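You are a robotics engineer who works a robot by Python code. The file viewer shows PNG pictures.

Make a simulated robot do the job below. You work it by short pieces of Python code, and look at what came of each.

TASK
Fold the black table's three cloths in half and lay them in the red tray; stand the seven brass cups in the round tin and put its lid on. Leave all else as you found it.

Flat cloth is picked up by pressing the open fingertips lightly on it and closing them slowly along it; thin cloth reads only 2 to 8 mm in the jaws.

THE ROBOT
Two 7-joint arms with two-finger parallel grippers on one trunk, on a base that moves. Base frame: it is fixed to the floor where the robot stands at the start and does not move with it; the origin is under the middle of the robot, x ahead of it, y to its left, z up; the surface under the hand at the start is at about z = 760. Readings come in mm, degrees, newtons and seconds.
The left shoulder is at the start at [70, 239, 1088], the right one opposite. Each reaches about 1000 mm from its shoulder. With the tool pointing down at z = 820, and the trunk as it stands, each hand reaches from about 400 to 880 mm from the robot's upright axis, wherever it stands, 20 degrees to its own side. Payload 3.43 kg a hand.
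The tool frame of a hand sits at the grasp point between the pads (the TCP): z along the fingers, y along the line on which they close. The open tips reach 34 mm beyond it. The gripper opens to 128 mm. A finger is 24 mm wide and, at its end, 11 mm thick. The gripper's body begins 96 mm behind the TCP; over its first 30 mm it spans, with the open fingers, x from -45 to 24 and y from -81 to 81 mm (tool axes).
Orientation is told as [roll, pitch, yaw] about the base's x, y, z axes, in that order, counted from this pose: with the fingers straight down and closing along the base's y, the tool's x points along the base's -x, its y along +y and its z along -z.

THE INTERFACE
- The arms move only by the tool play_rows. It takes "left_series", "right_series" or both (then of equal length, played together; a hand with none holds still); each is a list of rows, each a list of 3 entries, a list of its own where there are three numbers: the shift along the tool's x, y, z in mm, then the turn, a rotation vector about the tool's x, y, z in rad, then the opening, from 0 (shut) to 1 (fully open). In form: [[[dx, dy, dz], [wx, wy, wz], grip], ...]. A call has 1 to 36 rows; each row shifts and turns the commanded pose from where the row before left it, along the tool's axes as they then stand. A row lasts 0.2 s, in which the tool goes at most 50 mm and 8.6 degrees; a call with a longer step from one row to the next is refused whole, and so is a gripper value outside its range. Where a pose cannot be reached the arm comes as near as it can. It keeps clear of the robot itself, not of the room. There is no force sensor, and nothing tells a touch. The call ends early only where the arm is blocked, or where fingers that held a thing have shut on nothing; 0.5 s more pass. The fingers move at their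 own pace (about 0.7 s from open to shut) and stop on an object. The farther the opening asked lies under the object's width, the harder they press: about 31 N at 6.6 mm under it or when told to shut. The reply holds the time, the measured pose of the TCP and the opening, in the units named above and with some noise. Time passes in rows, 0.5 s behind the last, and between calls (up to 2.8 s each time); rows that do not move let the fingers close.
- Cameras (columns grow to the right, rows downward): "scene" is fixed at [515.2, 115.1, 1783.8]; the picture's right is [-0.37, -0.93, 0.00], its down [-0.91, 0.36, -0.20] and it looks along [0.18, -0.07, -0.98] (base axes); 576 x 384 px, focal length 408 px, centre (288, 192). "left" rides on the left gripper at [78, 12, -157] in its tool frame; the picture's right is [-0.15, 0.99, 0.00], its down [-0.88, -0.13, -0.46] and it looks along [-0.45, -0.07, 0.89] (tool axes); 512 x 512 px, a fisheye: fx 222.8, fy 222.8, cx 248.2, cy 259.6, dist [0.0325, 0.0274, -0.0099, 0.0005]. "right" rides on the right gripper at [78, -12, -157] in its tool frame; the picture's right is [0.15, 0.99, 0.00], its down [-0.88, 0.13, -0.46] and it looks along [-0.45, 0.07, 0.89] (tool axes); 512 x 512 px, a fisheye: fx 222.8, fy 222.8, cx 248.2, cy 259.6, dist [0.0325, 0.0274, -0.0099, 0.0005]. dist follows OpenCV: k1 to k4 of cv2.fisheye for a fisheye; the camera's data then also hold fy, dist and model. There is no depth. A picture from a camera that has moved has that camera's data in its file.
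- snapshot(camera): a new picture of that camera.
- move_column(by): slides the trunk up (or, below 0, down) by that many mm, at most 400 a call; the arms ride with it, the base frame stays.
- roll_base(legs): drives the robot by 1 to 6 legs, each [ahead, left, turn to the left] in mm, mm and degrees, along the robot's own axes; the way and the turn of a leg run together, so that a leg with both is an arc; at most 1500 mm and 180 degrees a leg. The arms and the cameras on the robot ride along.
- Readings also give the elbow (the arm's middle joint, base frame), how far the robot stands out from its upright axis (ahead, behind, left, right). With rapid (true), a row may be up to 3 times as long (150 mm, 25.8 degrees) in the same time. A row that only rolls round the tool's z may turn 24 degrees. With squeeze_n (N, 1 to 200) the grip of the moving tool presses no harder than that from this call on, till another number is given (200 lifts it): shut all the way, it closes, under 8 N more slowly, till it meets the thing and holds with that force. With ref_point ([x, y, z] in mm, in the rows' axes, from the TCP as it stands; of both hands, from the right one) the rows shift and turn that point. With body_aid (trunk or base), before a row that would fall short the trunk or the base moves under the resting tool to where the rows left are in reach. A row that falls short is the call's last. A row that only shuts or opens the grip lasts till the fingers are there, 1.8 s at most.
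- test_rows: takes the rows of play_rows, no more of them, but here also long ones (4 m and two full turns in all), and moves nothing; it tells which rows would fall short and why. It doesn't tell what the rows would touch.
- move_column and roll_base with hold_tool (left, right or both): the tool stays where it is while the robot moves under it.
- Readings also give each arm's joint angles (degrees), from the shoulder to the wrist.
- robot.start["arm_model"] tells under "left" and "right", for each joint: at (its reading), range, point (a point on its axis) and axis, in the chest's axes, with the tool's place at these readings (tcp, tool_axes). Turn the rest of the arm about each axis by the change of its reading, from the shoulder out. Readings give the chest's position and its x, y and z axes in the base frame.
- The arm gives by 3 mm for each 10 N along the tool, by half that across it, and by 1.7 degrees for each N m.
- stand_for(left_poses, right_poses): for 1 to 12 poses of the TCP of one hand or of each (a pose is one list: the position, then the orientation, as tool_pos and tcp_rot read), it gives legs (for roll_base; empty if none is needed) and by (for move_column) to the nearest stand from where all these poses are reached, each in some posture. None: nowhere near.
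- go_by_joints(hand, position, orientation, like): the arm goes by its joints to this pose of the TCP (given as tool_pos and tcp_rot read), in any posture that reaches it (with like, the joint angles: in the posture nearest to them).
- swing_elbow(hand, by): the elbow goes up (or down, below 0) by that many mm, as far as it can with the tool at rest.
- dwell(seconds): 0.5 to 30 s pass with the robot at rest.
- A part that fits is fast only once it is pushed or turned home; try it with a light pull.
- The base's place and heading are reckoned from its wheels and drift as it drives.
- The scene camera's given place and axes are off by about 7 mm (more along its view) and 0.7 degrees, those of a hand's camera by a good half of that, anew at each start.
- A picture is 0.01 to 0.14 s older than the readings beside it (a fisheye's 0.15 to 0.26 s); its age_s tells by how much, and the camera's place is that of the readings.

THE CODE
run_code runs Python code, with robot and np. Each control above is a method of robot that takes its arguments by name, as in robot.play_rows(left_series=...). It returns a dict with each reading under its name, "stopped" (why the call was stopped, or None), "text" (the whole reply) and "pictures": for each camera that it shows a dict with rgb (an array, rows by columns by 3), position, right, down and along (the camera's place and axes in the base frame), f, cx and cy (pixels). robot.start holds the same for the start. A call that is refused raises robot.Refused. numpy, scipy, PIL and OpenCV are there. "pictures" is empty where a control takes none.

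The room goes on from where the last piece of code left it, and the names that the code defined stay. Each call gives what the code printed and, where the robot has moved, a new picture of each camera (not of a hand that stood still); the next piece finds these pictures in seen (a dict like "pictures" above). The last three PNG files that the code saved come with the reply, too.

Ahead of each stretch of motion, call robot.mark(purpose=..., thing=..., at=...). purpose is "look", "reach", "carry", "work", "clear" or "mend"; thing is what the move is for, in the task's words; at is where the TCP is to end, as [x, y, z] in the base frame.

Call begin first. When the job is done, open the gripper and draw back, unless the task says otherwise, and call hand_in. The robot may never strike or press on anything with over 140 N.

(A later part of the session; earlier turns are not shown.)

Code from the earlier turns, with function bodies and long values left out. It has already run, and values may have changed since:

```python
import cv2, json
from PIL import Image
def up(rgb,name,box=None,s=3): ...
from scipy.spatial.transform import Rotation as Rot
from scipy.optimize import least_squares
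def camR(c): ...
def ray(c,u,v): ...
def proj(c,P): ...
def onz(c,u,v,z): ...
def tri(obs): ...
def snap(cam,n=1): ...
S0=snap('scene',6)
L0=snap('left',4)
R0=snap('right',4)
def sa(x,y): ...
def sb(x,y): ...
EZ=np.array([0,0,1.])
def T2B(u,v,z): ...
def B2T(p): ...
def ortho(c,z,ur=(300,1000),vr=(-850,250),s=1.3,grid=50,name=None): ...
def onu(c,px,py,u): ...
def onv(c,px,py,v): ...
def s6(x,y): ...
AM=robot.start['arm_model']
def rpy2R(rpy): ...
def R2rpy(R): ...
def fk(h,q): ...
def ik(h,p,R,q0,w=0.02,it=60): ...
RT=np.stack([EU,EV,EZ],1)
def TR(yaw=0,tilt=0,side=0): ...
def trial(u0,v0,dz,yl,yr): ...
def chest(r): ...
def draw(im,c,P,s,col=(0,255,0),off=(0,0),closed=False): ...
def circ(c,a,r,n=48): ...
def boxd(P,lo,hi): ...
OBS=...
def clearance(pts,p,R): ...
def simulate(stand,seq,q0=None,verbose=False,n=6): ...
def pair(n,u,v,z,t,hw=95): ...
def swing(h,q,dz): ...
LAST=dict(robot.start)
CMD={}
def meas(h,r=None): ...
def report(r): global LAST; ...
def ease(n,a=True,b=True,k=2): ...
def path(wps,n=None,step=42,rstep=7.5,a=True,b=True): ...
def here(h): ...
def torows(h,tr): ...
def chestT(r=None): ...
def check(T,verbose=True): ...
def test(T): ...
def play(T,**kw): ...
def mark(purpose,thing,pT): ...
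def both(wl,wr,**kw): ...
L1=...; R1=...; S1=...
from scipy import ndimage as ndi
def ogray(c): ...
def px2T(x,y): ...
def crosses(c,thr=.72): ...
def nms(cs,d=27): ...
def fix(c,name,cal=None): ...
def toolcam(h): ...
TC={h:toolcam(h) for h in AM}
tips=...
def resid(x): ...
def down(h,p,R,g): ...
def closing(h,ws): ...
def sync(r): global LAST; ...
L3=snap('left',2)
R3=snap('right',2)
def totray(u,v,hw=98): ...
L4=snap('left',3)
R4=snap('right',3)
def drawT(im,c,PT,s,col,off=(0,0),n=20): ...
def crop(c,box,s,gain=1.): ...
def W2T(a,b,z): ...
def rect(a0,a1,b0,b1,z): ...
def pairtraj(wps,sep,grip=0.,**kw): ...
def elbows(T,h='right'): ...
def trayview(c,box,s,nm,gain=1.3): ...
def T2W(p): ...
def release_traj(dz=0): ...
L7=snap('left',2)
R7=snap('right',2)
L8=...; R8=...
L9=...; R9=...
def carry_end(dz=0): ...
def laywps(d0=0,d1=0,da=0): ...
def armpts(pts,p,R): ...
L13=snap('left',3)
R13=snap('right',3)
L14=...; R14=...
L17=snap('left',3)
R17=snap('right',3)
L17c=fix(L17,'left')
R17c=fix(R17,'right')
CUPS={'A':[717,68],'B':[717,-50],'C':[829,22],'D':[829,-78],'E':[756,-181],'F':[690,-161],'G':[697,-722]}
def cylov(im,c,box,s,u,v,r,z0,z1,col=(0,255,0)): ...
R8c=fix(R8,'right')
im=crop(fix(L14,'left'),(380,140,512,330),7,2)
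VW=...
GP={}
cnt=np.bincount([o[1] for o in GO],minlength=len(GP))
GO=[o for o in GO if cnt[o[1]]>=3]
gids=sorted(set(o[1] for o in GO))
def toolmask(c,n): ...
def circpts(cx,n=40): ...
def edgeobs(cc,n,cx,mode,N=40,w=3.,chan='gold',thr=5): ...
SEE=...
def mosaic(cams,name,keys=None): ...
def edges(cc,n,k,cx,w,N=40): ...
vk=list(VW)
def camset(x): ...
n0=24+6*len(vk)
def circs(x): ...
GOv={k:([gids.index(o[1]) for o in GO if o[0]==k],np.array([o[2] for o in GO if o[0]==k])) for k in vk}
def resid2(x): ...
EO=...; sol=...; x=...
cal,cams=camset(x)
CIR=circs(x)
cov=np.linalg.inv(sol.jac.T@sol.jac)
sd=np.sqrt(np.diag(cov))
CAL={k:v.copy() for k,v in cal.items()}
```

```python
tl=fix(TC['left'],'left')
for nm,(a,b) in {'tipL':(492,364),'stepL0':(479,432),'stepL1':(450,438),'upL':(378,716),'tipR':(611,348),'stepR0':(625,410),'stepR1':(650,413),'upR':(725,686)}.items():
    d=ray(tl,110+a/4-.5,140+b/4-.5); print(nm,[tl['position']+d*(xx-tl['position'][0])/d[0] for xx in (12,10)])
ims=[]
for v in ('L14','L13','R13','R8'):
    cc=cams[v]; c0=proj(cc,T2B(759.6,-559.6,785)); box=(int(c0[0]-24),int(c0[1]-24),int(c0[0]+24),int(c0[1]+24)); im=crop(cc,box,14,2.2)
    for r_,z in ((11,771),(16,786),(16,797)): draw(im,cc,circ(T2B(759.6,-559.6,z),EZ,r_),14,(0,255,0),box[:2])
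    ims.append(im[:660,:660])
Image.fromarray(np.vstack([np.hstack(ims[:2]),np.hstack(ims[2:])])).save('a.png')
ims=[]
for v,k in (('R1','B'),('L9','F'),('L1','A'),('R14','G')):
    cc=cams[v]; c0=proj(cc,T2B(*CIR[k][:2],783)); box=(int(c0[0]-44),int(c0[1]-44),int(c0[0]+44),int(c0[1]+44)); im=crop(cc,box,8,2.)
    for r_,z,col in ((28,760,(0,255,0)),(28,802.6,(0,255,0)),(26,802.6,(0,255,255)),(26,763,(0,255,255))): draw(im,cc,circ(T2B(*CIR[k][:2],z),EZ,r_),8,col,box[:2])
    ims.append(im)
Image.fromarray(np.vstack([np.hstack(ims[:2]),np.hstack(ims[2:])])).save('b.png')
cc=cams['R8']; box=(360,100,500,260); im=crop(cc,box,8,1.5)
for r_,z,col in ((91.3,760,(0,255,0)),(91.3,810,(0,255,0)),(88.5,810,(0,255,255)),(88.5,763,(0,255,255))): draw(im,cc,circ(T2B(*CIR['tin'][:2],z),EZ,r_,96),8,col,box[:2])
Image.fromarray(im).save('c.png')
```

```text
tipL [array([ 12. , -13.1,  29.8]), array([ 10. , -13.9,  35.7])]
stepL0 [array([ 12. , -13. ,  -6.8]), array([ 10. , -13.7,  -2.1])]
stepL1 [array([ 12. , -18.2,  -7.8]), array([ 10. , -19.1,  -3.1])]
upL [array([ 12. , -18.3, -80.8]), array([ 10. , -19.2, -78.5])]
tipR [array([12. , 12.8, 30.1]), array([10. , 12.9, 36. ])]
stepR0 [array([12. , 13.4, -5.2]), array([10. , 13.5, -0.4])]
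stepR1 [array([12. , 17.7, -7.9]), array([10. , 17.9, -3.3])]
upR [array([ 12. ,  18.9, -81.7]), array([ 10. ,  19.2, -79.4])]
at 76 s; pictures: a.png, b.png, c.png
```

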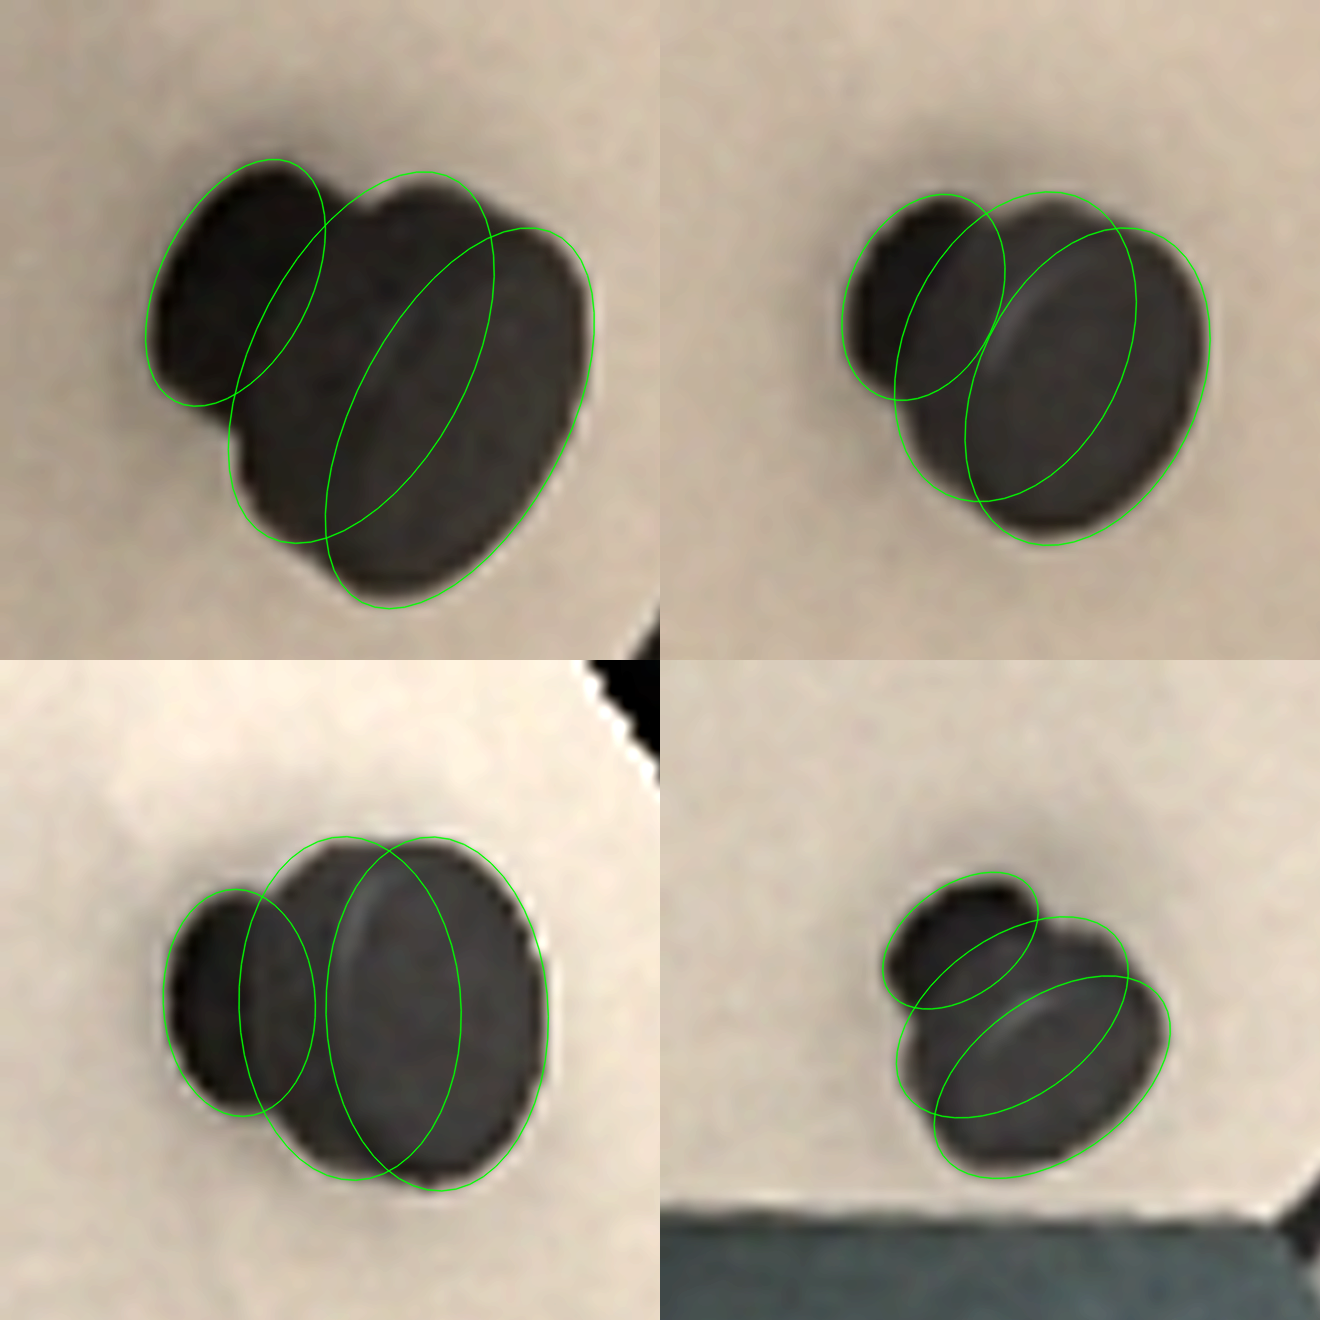

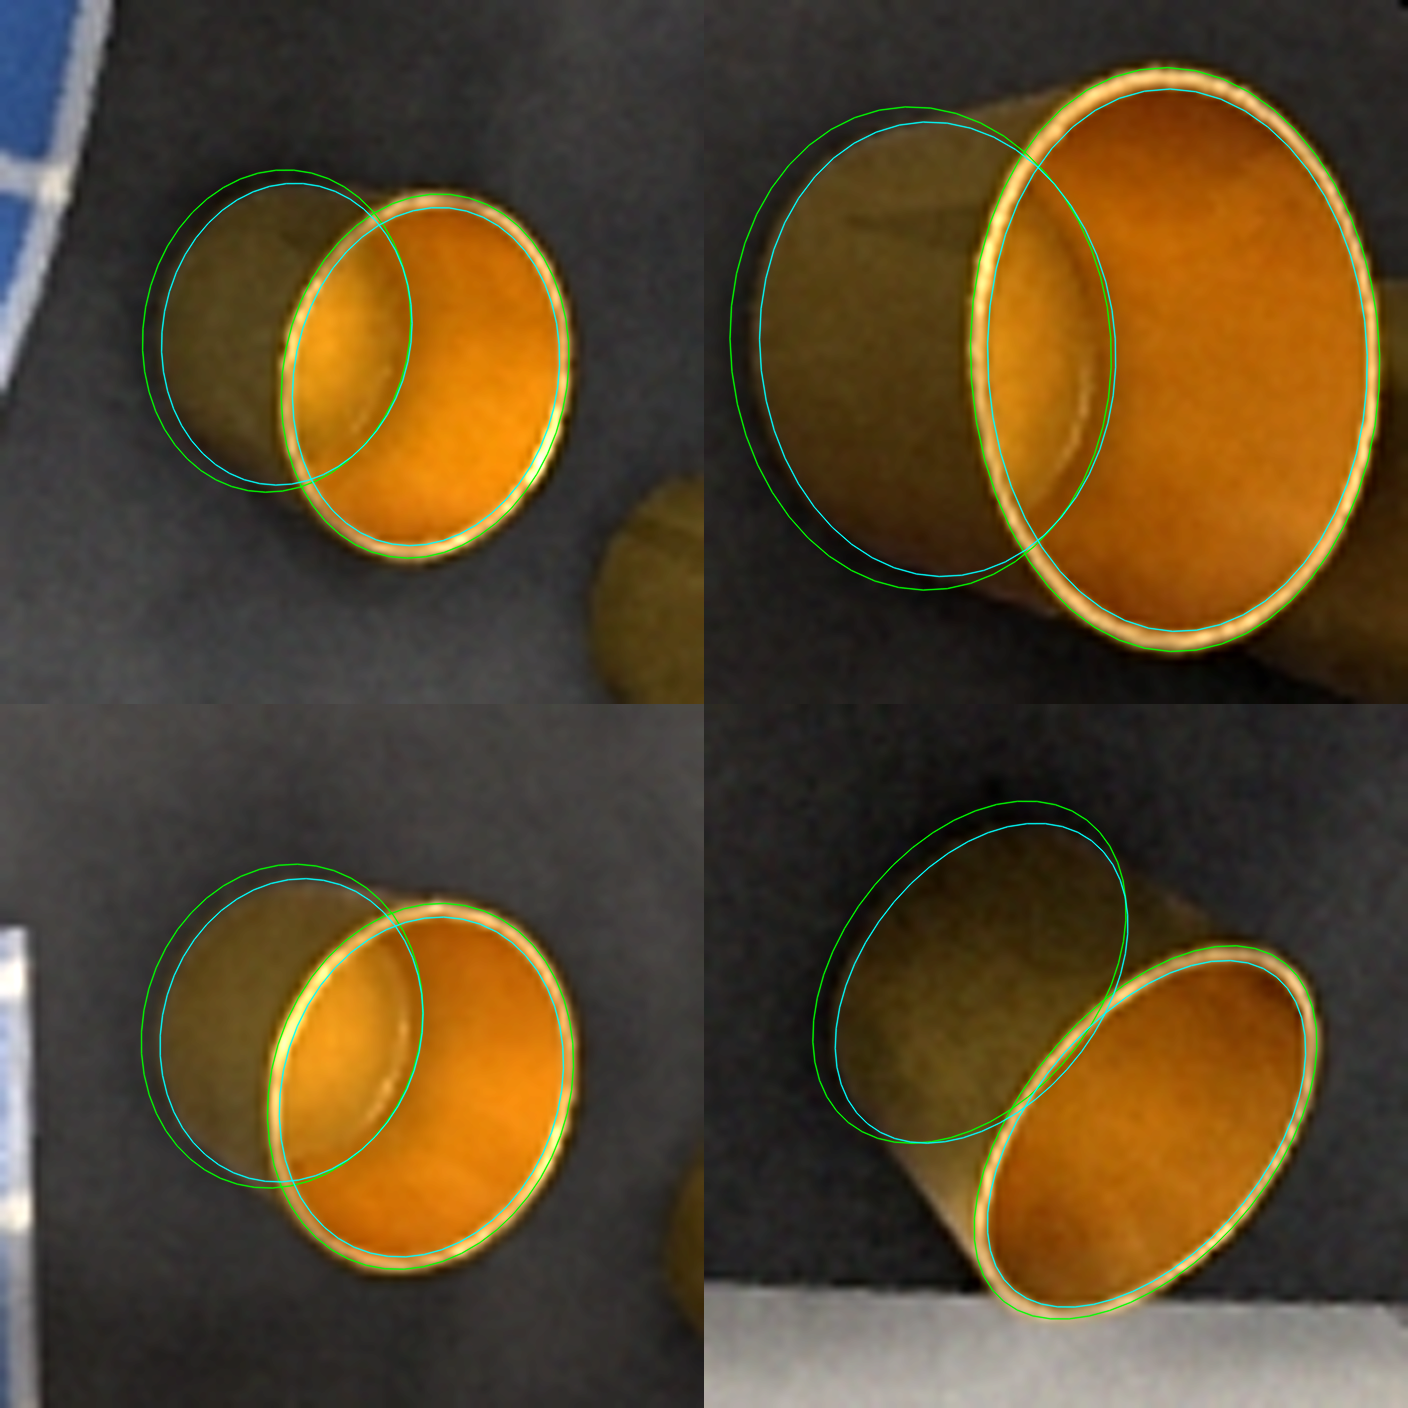

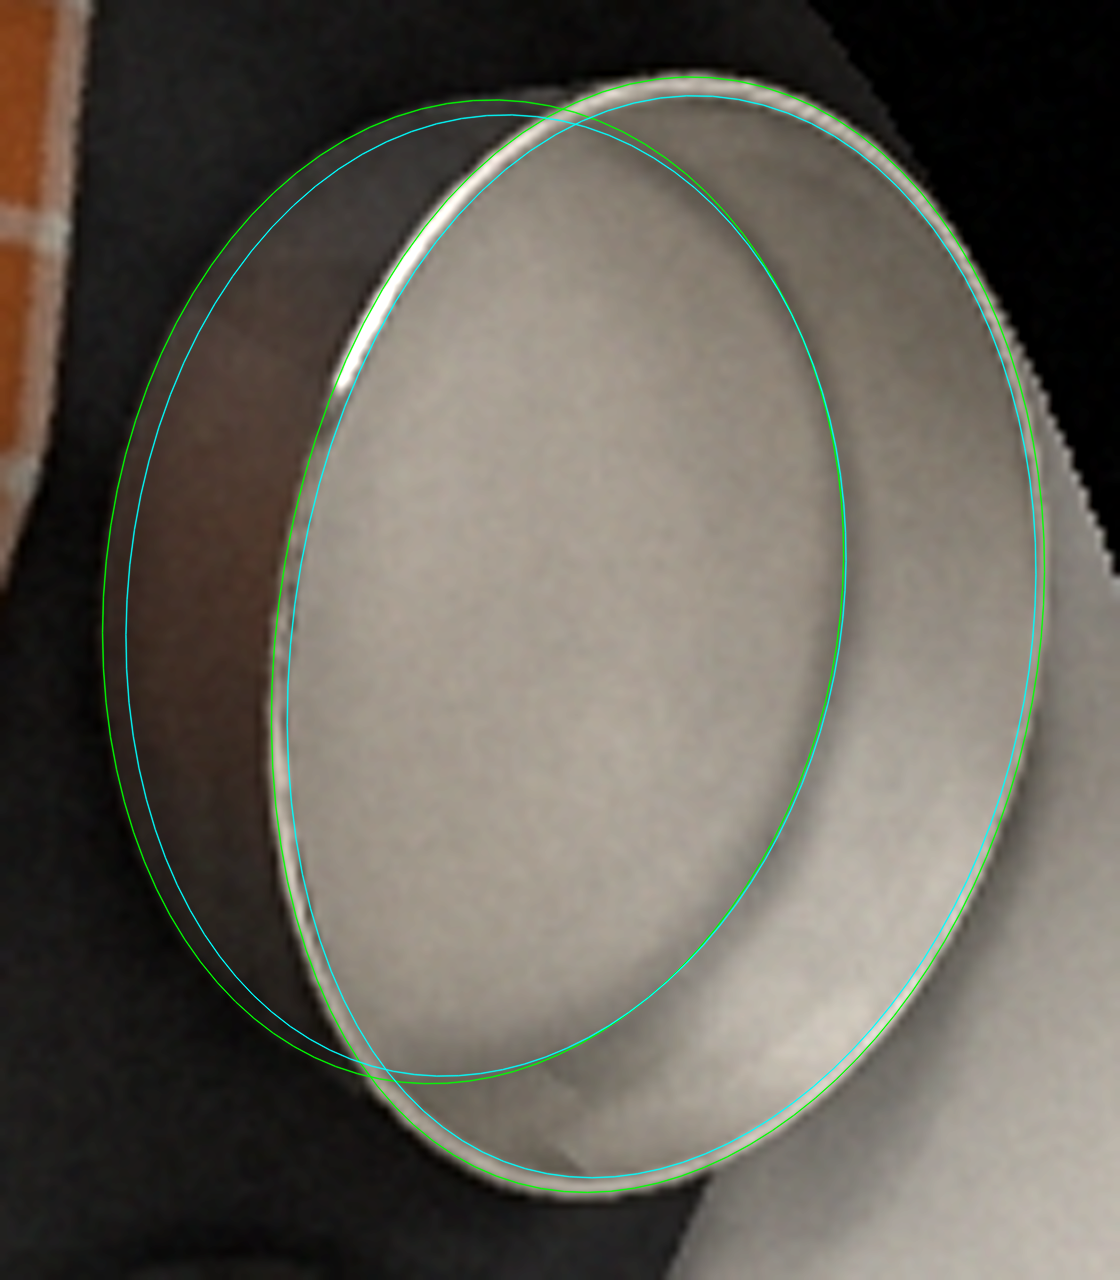

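```python
Sc=cams['S0']; R4c=cams['R4']
p,e=tri([(Sc,210+213/7-.5,390/7-.5),(R4c,352+478/5-.5,250+135/5-.5)]); print('bracket foot',B2T(p),T2W(B2T(p)),e)
for a in ((487,110),(465,165),(675,262),(597,285)):
    print(a,[T2W(B2T(onu(R4c,352+a[0]/5-.5,250+a[1]/5-.5,uu))) for uu in (884,874)])
im=crop(R4c,(400,240,512,340),9,1.3)
for b in (-20,-30,-40): drawT(im,R4c,[W2T(0,b,1000),W2T(0,b,1123),W2T(-150,b,1123)],9,(0,255,0),(400,240))
Image.fromarray(im).save('a.png')
L0c=cams['L0']; im=crop(L0c,(40,430,150,512),10,1.8)
for b in (-30,-330): drawT(im,L0c,[W2T(0,b,1000),W2T(0,b,1123),W2T(-150,b,1123)],10,(0,255,0),(40,430))
Image.fromarray(im).save('b.png')
ims=[]
for v in ('L8','R8','L9','R9','L13','L14'):
    im=crop(cams[v],(256,300,512,512),2,2.)
    for b in (-30,-330): drawT(im,cams[v],[W2T(0,b,1000),W2T(0,b,1123),W2T(-150,b,1123)],2,(0,255,0),(256,300))
    ims.append(im)
Image.fromarray(np.vstack([np.hstack(ims[:3]),np.hstack(ims[3:])])).save('c.png')
```

```text
bracket foot [ 880.8 -388.2 1020.5] [  -2.4  -36.3 1020.5] [array([ 1.6, -0.5]), array([ 1.3, -2. ])]
(487, 110) [array([   0.8,  -33.6, 1017.1]), array([  -9.4,  -27.9, 1024.8])]
(465, 165) [array([   1.2,  -53.7, 1015.8]), array([  -8.9,  -47.3, 1023.5])]
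(675, 262) [array([   0.8,  -32.6, 1094.4]), array([  -9.4,  -26.9, 1099.4])]
(597, 285) [array([   1.3,  -53.9, 1075.8]), array([  -8.9,  -47.5, 1081.4])]
at 76 s; pictures: a.png, b.png, c.png
```

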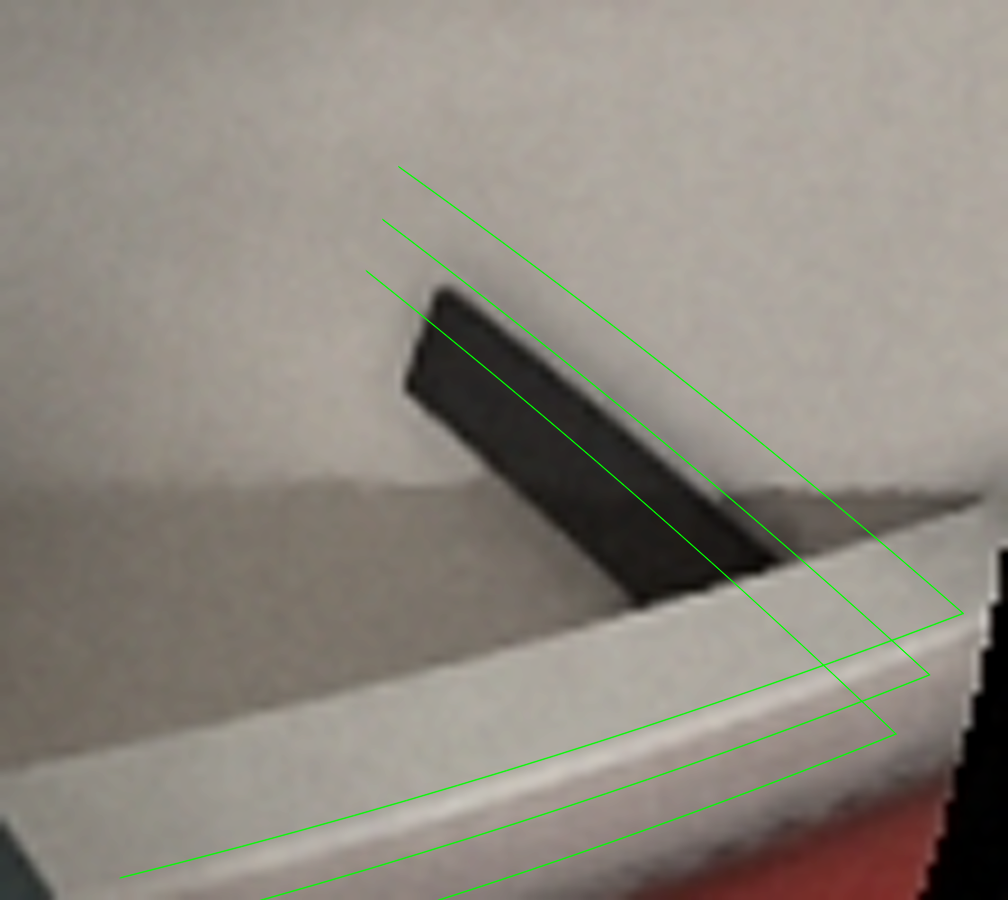

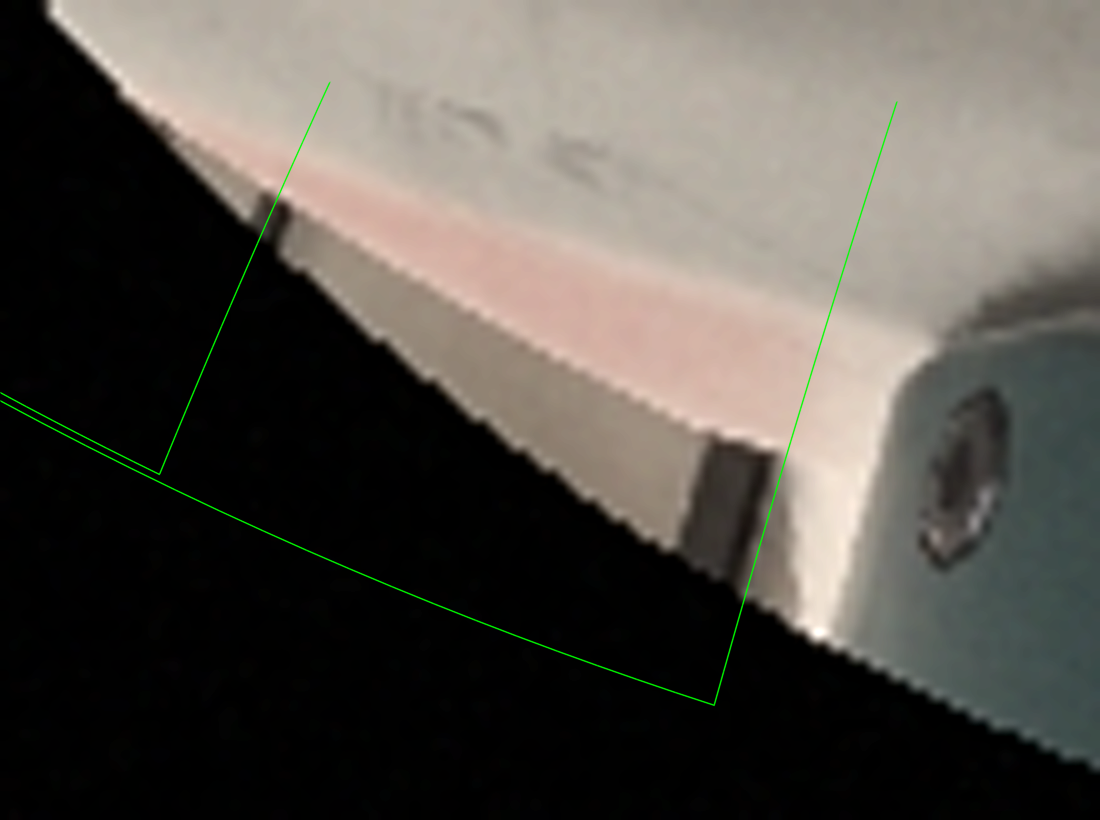

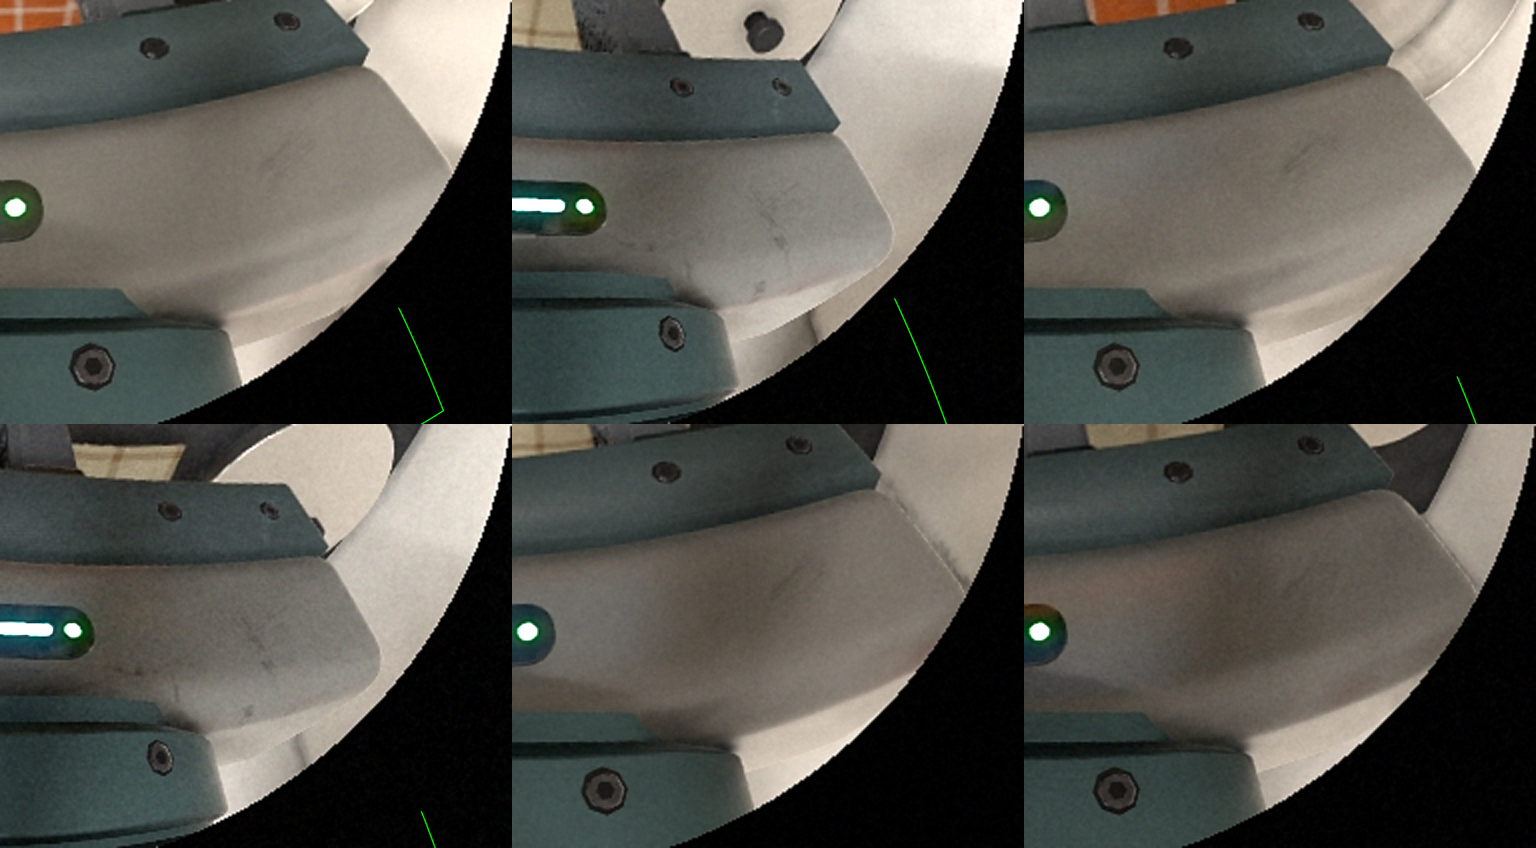

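```python
OBS.pop('br1');OBS.pop('br2'); OBS['shelf']=([689,-712,1119],[890,-349,1141]); OBS['back']=([884,-3000,0],[1500,3000,3000]); OBS['side']=([280,-1000,0],[1500,-784,3000])
def RZ(a): return Rot.from_euler('z',a,degrees=True).as_matrix()
TIN=CIR['tin'][:2].copy()
def slot(a,rho=59.3): return TIN+rho*np.array([np.cos(np.radians(a)),np.sin(np.radians(a))])
RG=RZ(-30)@TR(0,30)
def gtcp(uv,zr): return np.r_[uv,zr]-RG@[-6,0,20]
RL0=TR(-1.3); DEP=27; ZP=802.6-DEP+34
def itcp(uv,z,side=0):
    R=TR(-1.3,0,-side); return np.r_[uv,z-34]-R[:,2]*34,R
RLID=RZ(0)@TR(0,30)
def ltcp(uv,zk,R=None): R=RLID if R is None else R; return np.r_[uv,zk]-R@[0,0,21]
SEQ=[('preG','right',gtcp(CIR['G'][:2],802.6)-RG[:,2]*90,RG),('G','right',gtcp(CIR['G'][:2],802.6),RG),('Gup','right',gtcp([690,-690],850),RG),('Gmid','right',gtcp([720,-520],865),RG),('Gover','right',gtcp(slot(-32,50),862),RG),('Gin','right',gtcp(slot(-32),805.3),RG),
 ('park','right',np.array([640,-580,880.]),RLID),('lid','right',ltcp(CIR['lid'][:2],791.5),RLID),('lidup','right',ltcp(CIR['lid'][:2],850),RLID),('lidover','right',ltcp(TIN,850),RLID),('lidon','right',ltcp(TIN,833),RLID)]
for k,a in (('E',-90),('F',-148),('B',None),('D',26),('A',154),('C',90)):
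    s_=TIN if a is None else slot(a)
    SEQ+=[(k+'hov','left',*itcp(CIR[k][:2],860)),(k,'left',*itcp(CIR[k][:2],ZP)),('rim','left',*itcp(TIN+[0,55],866)),('in','left',*itcp(s_,ZP+3)),('out','left',*itcp(s_,847,16 if s_[1]<-320 else 0))]
cp,cR=chestT(); hd=np.degrees(np.arctan2(cR[1,0],cR[0,0])); print(cp,hd)
qnow={h:LAST[h+'_joint angles'] for h in AM}
for dz in (0,):
    print('---',dz); _=simulate((cp[0],cp[1],hd,dz),SEQ,qnow,verbose=True)
for dz in (-80,-40,40,80):
    res=simulate((cp[0],cp[1],hd,dz),SEQ,qnow); w=min(res,key=lambda r:r[3]); print(dz,max(r[2] for r in res),w[:5],sorted((r[5],r[0]) for r in res)[:6])
```

```text
[ 117.8  -58.5 1366.6] -38.22712342292247
--- 0
preG right [  95.5   30.2  -98.3   80.9 -106.1   64.  -132.2] 0.0 elb [ 207.1 -673.1 1122.3] (24.0, 'body/side')
G right [  88.5   24.2  -99.2   67.1 -107.1   56.8 -138. ] 0.0 elb [ 247.5 -652.2 1074.4] (1.0, 'body/side')
Gup right [  92.8   25.4  -98.8   75.3 -107.4   61.8 -132. ] 0.0 elb [ 240.  -656.7 1104.5] (36.0, 'body/side')
Gmid right [  95.2   14.3  -99.1   86.1 -112.4   70.3 -110.5] 0.0 elb [ 306.  -607.  1123.5] (49.0, 'fore/shelf')
Gover right [  94.    -8.6  -98.1   68.1 -111.7   73.4 -106.3] 0.0 elb [ 408.7 -470.4 1114.8] (17.0, 'fore/shelf')
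Gin right [  89.4   -9.8 -100.9   64.6 -114.8   69.5 -106.4] 0.0 elb [ 412.7 -463.4 1079.5] (48.0, 'body/back')
park right [  94.8   31.4  -98.5   92.4  -99.1   56.6 -153.1] 0.0 elb [ 199.7 -677.  1117.3] (36.0, 'upper/frame')
lid right [  87.6   15.3  -98.6   68.1  -97.8   51.9 -161.5] 0.0 elb [ 301.3 -612.2 1067.4] (78.0, 'fore/shelf')
lidup right [  91.9   15.8  -96.8   69.3  -94.9   56.1 -161.9] 0.0 elb [ 298.6 -615.  1100.2] (32.0, 'fore/shelf')
lidover right [  95.     1.1  -99.9   83.2 -106.7   60.1 -129.2] 0.0 elb [ 371.4 -533.5 1121.9] (30.0, 'fore/shelf')
lidon right [  93.7    1.  -100.8   83.  -108.1   59.2 -128.6] 0.0 elb [ 372.5 -533.2 1111.7] (42.0, 'fore/shelf')
Ehov left [  98.4   51.6 -101.   107.4   93.9  -84.4   92. ] 0.0 elb [ 739.4  158.4 1126.5] (83.0, 'conn/back')
E left [  94.1   51.3 -102.9  107.    89.8  -80.1   92.4] 0.0 elb [ 741.4  154.9 1103.6] (83.0, 'conn/back')
rim left [ 97.4  38.6 -99.9  92.9  95.7 -84.6  90.5] 0.0 elb [ 743.8   60.6 1130.3] (33.0, 'fore/shelf')
in left [  91.6   22.5 -100.2   72.6   94.5  -81.4   86.5] 0.0 elb [ 720.8  -58.2 1096.2] (24.0, 'fore/shelf')
out left [ 91.7  33.4 -95.6  86.7  91.5 -69.5  90.1] 0.0 elb [ 741.3   20.8 1098. ] (15.0, 'fore/shelf')
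Fhov left [  99.1   53.3 -101.   119.9   93.1  -84.2  102.8] 0.0 elb [ 737.   170.9 1128.3] (92.0, 'upper/back')
F left [  94.4   52.9 -103.3  119.5   87.7  -80.2  103.4] 0.0 elb [ 739.3  167.  1104.2] (90.0, 'upper/back')
rim left [ 97.4  38.6 -99.8  92.9  95.7 -84.6  90.5] 0.0 elb [ 743.8   60.6 1130.2] (33.0, 'fore/shelf')
in left [  92.6   26.7 -100.8   87.    93.   -80.6   96.8] 0.0 elb [ 730.3  -28.4 1102. ] (26.0, 'fore/shelf')
out left [ 92.4  37.1 -96.5  99.5  88.3 -69.1  99.9] 0.0 elb [ 744.6   48.  1102. ] (35.0, 'fore/shelf')
Bhov left [ 100.2   69.6 -101.5  125.1   92.1  -86.5   92. ] 0.0 elb [ 698.3  285.3 1115.1] (124.0, 'conn/back')
B left [  95.2   69.1 -104.3  124.7   86.4  -81.4   92.5] 0.0 elb [ 700.8  281.8 1098.2] (124.0, 'conn/back')
rim left [ 97.2  38.6 -99.6  92.9  95.6 -84.8  90.5] 0.0 elb [ 743.9   60.7 1129.6] (33.0, 'fore/shelf')
in left [  92.3   30.9 -100.7   83.9   93.3  -80.9   89.5] 0.0 elb [ 737.9    2.4 1100. ] (31.0, 'fore/shelf')
out left [ 92.   41.4 -95.9  95.6  90.6 -69.4  91.1] 0.0 elb [ 746.6   80.4 1098.8] (62.0, 'fore/shelf')
Dhov left [  98.3   63.2 -100.5  102.2   93.1  -86.3   75.5] 0.0 elb [ 717.8  241.5 1115.7] (10.0, 'conn/back')
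D left [  93.8   62.9 -102.3  101.9   90.   -81.1   75.7] 0.0 elb [ 719.7  238.5 1097.7] (10.0, 'conn/back')
rim left [ 96.8  38.6 -98.9  92.9  95.3 -85.2  90.5] 0.0 elb [ 744.1   60.9 1127.1] (33.0, 'fore/shelf')
in left [ 91.6  33.4 -99.9  77.7  93.5 -81.7  80.8] 0.0 elb [ 741.4   21.1 1095.5] (17.0, 'conn/back')
out left [ 94.3  33.7 -99.1  78.1  95.1 -84.4  80.8] 0.0 elb [ 741.    23.  1113.2] (15.0, 'fore/shelf')
Ahov left [ 101.7   87.6 -101.   129.5   91.   -90.4   78.8] 0.0 elb [ 620.5  392.9 1093.1] (125.0, 'conn/back')
A left [  96.9   87.2 -105.3  129.1   85.1  -83.4   79.1] 0.0 elb [ 622.6  390.9 1086.8] (125.0, 'conn/back')
rim left [  97.6   38.5 -100.3   92.9   95.9  -84.4   90.4] 0.0 elb [ 743.7   60.5 1131.7] (33.0, 'fore/shelf')
in left [  93.5   34.2 -101.9   97.2   91.9  -79.9   99.4] 0.0 elb [ 742.    27.2 1106.6] (41.0, 'fore/shelf')
out left [  96.3   34.5 -100.6   97.5   94.5  -82.4   99.1] 0.0 elb [ 741.2   29.7 1124.9] (15.0, 'fore/shelf')
Chov left [ 101.3   75.5 -102.9  106.8   92.3  -87.5   67.9] 0.0 elb [ 676.2  323.8 1109.3] (10.0, 'conn/back')
C left [  96.7   75.1 -105.3  106.5   89.3  -81.2   68.1] 0.0 elb [ 678.6  320.8 1097.3] (10.0, 'conn/back')
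rim left [  98.    38.5 -100.9   92.9   96.2  -84.    90.4] 0.0 elb [ 743.4   60.3 1133.8] (33.0, 'fore/shelf')
in left [  93.9   38.8 -102.6   93.2   92.7  -79.8   90.8] 0.0 elb [ 745.5   61.1 1106.9] (63.0, 'fore/shelf')
out left [  96.6   39.  -101.5   93.5   94.9  -82.5   90.6] 0.0 elb [ 744.5   63.6 1124.4] (44.0, 'fore/shelf')
-80 0.041459962270420925 ('lidup', 'right', np.float64(0.0005224085770909718), np.float64(8.337995234975608), 7) [((1.0, 'body/side'), 'G'), ((10.0, 'conn/back'), 'C'), ((10.0, 'conn/back'), 'Chov'), ((10.0, 'conn/back'), 'D'), ((10.0, 'conn/back'), 'Dhov'), ((15.0, 'fore/shelf'), 'out')]
-40 0.046772108343221985 ('lidup', 'right', np.float64(0.0005055813600793006), np.float64(9.346743792362503), 7) [((1.0, 'body/side'), 'G'), ((10.0, 'conn/back'), 'C'), ((10.0, 'conn/back'), 'Chov'), ((10.0, 'conn/back'), 'D'), ((10.0, 'conn/back'), 'Dhov'), ((15.0, 'fore/shelf'), 'out')]
40 0.035445613582803126 ('lid', 'right', np.float64(0.010232136295164037), np.float64(10.43088241396731), 7) [((1.0, 'body/side'), 'G'), ((10.0, 'conn/back'), 'C'), ((10.0, 'conn/back'), 'Chov'), ((10.0, 'conn/back'), 'D'), ((10.0, 'conn/back'), 'Dhov'), ((15.0, 'fore/shelf'), 'out')]
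80 0.03594784565182117 ('lid', 'right', np.float64(0.01323333856664746), np.float64(9.847702702682511), 7) [((1.0, 'body/side'), 'G'), ((10.0, 'conn/back'), 'C'), ((10.0, 'conn/back'), 'Chov'), ((10.0, 'conn/back'), 'D'), ((10.0, 'conn/back'), 'Dhov'), ((15.0, 'fore/shelf'), 'Gover')]
at 76 s; pictures: none, as the robot has not moved
```

```python
def handdist(T):
    cp,cR=chestT(); q={h:np.array(LAST[h+'_joint angles']) for h in AM}; best=(1e9,); n=max(len(t) for t in T.values())
    for i in range(n):
        A={}
        for h in AM:
            p,R,g=T[h][i] if h in T else here(h)
            q[h],e=ik(h,cR.T@(p-cp),cR.T@R,q[h]); P,rad,nm=armpts(fk(h,q[h])[2]@cR.T+cp,p,R)
            ex=[p+R@[0,s*(g*64+8),z] for s in(-1,1) for z in(25,-20,-60)]+[p+R@[0,y,-115] for y in(-55,-25,25,55)]
            A[h]=(np.vstack([P,ex]),np.r_[rad,[14]*6,[28]*4],nm+['fing']*6+['body']*4)
        D=np.linalg.norm(A['left'][0][:,None]-A['right'][0][None],axis=2)-A['left'][1][:,None]-A['right'][1][None]
        a,b=np.unravel_index(D.argmin(),D.shape); best=min(best,(round(float(D.min())),A['left'][2][a],A['right'][2][b],i))
    print(' hands',best); return best[0]
RGp=RZ(-42)@TR(0,30)
def gtcp(uv,zr,R): return np.r_[uv,zr]-R@[-6,0,20]
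gI=5/128; gO=76/128
pw=np.array([622,-632,900.]); DZ=300
wl=[here('left'),(np.array([690,-260,1270.]),TR(-60,10),20/128),(np.r_[CIR['B'][:2],866+DZ]+[1.2,-.6,0],RL0,gI)]
wr=[here('right'),(np.array([640,-612,1262.]),Rot.from_rotvec(.5*Rot.from_matrix(RGp@CMD['right'][1].T).as_rotvec()).as_matrix()@CMD['right'][1],60/128),(pw+[0,0,DZ],RGp,gO)]
T=both(wl,wr); out=check(T); handdist(T); test(T); elbows(T)
cp,cR=chestT()
for h in AM:
    p,R,g=T[h][-1]; pts=fk(h,out[h][2])[2]@cR.T+cp
    print(h,[clearance(pts-[0,0,d],p-[0,0,d],R) for d in range(0,DZ+1,30)])
    tp=np.array([p+R@[x,s*(g*64+11),34] for x in(-12,12) for s in(-1,1)]); print(tp.max(0))
```

```text
check left 15 rows; clear (97.0, 'upper/back', 6) jm (19, 4, 14) err 0.0 q [ 105.    69.3 -102.1  124.6   95.4  -88.5   91.6] elb [ 697.1  285.1 1407.4]
 check right 15 rows; clear (47.0, 'upper/frame', 14) jm (35, 6, 1) err 0.0 q [ 100.9   28.3 -100.9   92.7 -109.4   73.3 -107.5] elb [ 216.2 -664.1 1434.5]
 hands (49, 'conn', 'cam', 0)
 test: every row is in reach
[ 678.9 -603.4 1281.9] [ 266.4 -630.4 1448.5] [101.4  20.2 -88.7  68.6 -86.6  79.4 -79. ] (81.0, 'upper/frame')
[ 673.6 -603.9 1281.3] [ 262.5 -632.8 1450.1] [101.7  20.8 -89.2  70.2 -87.4  79.5 -80.4] (78.0, 'upper/frame')
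[ 666.  -604.9 1279.4] [ 256.7 -636.4 1451.8] [102.   21.7 -89.9  72.7 -88.6  79.7 -82.6] (75.0, 'upper/frame')
[ 658.9 -606.1 1276.6] [ 251.2 -639.7 1453. ] [102.3  22.5 -90.7  75.  -89.9  79.7 -84.8] (71.0, 'upper/frame')
[ 652.5 -607.6 1273. ] [ 246.1 -642.8 1453.8] [102.5  23.3 -91.4  77.3 -91.3  79.6 -87.1] (68.0, 'upper/frame')
[ 646.9 -609.3 1268.8] [ 241.5 -645.6 1454.1] [102.7  24.  -92.3  79.4 -92.7  79.4 -89.4] (65.0, 'upper/frame')
[ 642.1 -611.1 1264.3] [ 237.4 -648.1 1454.2] [102.8  24.7 -93.1  81.4 -94.3  79.2 -91.7] (63.0, 'upper/frame')
[ 638.1 -613.  1259.4] [ 234.  -650.2 1454. ] [102.9  25.2 -94.   83.2 -95.9  78.8 -94.1] (61.0, 'upper/frame')
[ 634.4 -615.3 1252.9] [ 230.5 -652.5 1452.8] [102.9  25.8 -94.9  85.  -97.7  78.3 -96.4] (59.0, 'upper/frame')
[ 631.  -618.  1244.7] [ 227.1 -654.9 1450.7] [102.7  26.3 -96.   86.8 -99.7  77.5 -98.7] (56.0, 'upper/frame')
[ 627.9 -621.1 1235.1] [ 223.8 -657.4 1447.6] [ 102.4   26.9  -97.1   88.5 -101.9   76.7 -100.9] (54.0, 'upper/frame')
[ 625.3 -624.5 1224.3] [ 220.8 -659.8 1443.9] [ 102.    27.4  -98.3   90.  -104.2   75.7 -103.2] (51.0, 'upper/frame')
[ 623.3 -628.1 1212.5] [ 218.3 -662.1 1439.5] [ 101.5   27.9  -99.6   91.5 -106.7   74.5 -105.3] (49.0, 'upper/frame')
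[ 622.4 -630.7 1204.2] [ 216.8 -663.4 1436.2] [ 101.1   28.2 -100.5   92.3 -108.5   73.7 -106.8] (48.0, 'upper/frame')
[ 622. -632. 1200.] [ 216.2 -664.1 1434.5] [ 100.9   28.3 -100.9   92.7 -109.4   73.3 -107.5] (47.0, 'upper/frame')
left [(123.0, 'conn/back'), (123.0, 'conn/back'), (123.0, 'conn/back'), (123.0, 'conn/back'), (123.0, 'conn/back'), (123.0, 'conn/back'), (123.0, 'conn/back'), (123.0, 'conn/back'), (123.0, 'conn/back'), (123.0, 'conn/back'), (123.0, 'conn/back')]
[ 725.1  -39.  1132. ]
right [(47.0, 'upper/frame'), (47.0, 'upper/frame'), (47.0, 'upper/frame'), (46.0, 'body/tray'), (27.0, 'body/tray'), (24.0, 'body/shelf'), (20.0, 'body/shelf'), (30.0, 'body/shelf'), (39.0, 'body/shelf'), (47.0, 'upper/frame'), (47.0, 'upper/frame')]
[ 675.1 -600.  1176.6]
at 76 s; pictures: scene
```

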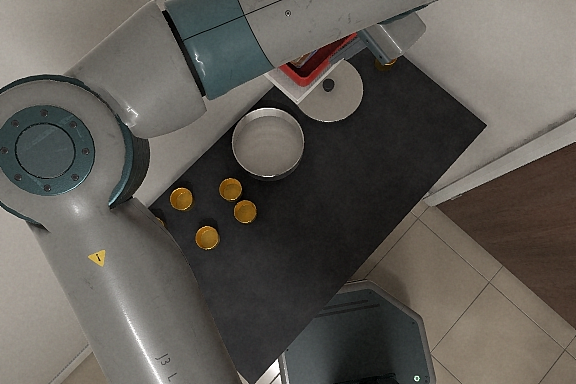

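```python
pw=np.array([611,-628,900.])
wr[-1]=(pw+[0,0,DZ],RGp,gO); wr[1]=(np.array([634,-610,1262.]),wr[1][1],60/128)
T=both(wl,wr); check(T)
mark('reach','brass cups',T['right'][-1][0]); r=play(T)
if not r['stopped']:
    before={h:CMD[h][0]-meas(h)[0] for h in AM}
    mark('reach','brass cups',pw); r=robot.move_column(by=-DZ); sync(r); print(before)
    L18=snap('left',3);R18=snap('right',3);S18=snap('scene',3)
    def cupview(c,n,circles,box,s,name=None,gain=1.5):
        cc=fix(c,n); im=crop(cc,box,s,float(gain))
        for cx in circles: draw(im,cc,circ(T2B(*cx[:3]),EZ,cx[3],72),s,(0,255,0),box[:2])
        if name: Image.fromarray(im).save(name)
        return im
    cupview(L18,'left',CIR.values(),(100,100,400,340),4,'a.png'); cupview(R18,'right',CIR.values(),(100,80,512,340),3,'b.png'); up(S18['rgb'],'c.png',(200,0,420,130),6)
```

```text
check left 15 rows; clear (97.0, 'upper/back', 6) jm (19, 4, 14) err 0.0 q [ 105.    69.3 -102.1  124.6   95.4  -88.5   91.6] elb [ 697.1  285.1 1407.4]
 check right 15 rows; clear (44.0, 'upper/frame', 13) jm (35, 6, 1) err 0.0 q [ 101.2   29.5 -101.    95.3 -109.7   73.8 -106.1] elb [ 208.2 -668.  1435.6]
t 80.7 stopped None
left p [ 711.6  -51.9 1165.9] dcmd [-1.1  0.9 -0.1] drot [ 0.1 -0.1 -0.1] w 5.1 q [ 104.2   69.5 -100.6  125.4   95.3  -89.4   92.3] elb [ 695.5  287.4 1405. ]
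right p [ 609.9 -627.2 1200.9] dcmd [-1.1  0.8  0.9] drot [0.3 0.  0.1] w 77.1 q [ 101.9   30.  -101.4   96.2 -109.2   73.5 -105.8] elb [ 202.3 -667.3 1440. ]
t 84.9 stopped None
left p [710.9 -52.  867. ] dcmd [0. 0. 0.] drot [0. 0. 0.] w 5.1 q [ 105.7   69.3 -102.2  125.4   95.6  -88.8   92.2] elb [ 694.6  287.9 1109. ]
right p [ 608.9 -627.   901.8] dcmd [0. 0. 0.] drot [0. 0. 0.] w 77.1 q [ 101.9   30.  -101.2   96.1 -109.2   73.7 -105.8] elb [ 202.3 -667.3 1140. ]
[125.4, -0.1, -12.7] [129.1, -0.4, 1066.0] [-547.0, 393.0]
{'left': array([ 1.1, -0.9,  0.1]), 'right': array([ 1.1, -0.8, -0.9])}
at 85 s; pictures: scene, right, left, a.png, b.png, c.png
```

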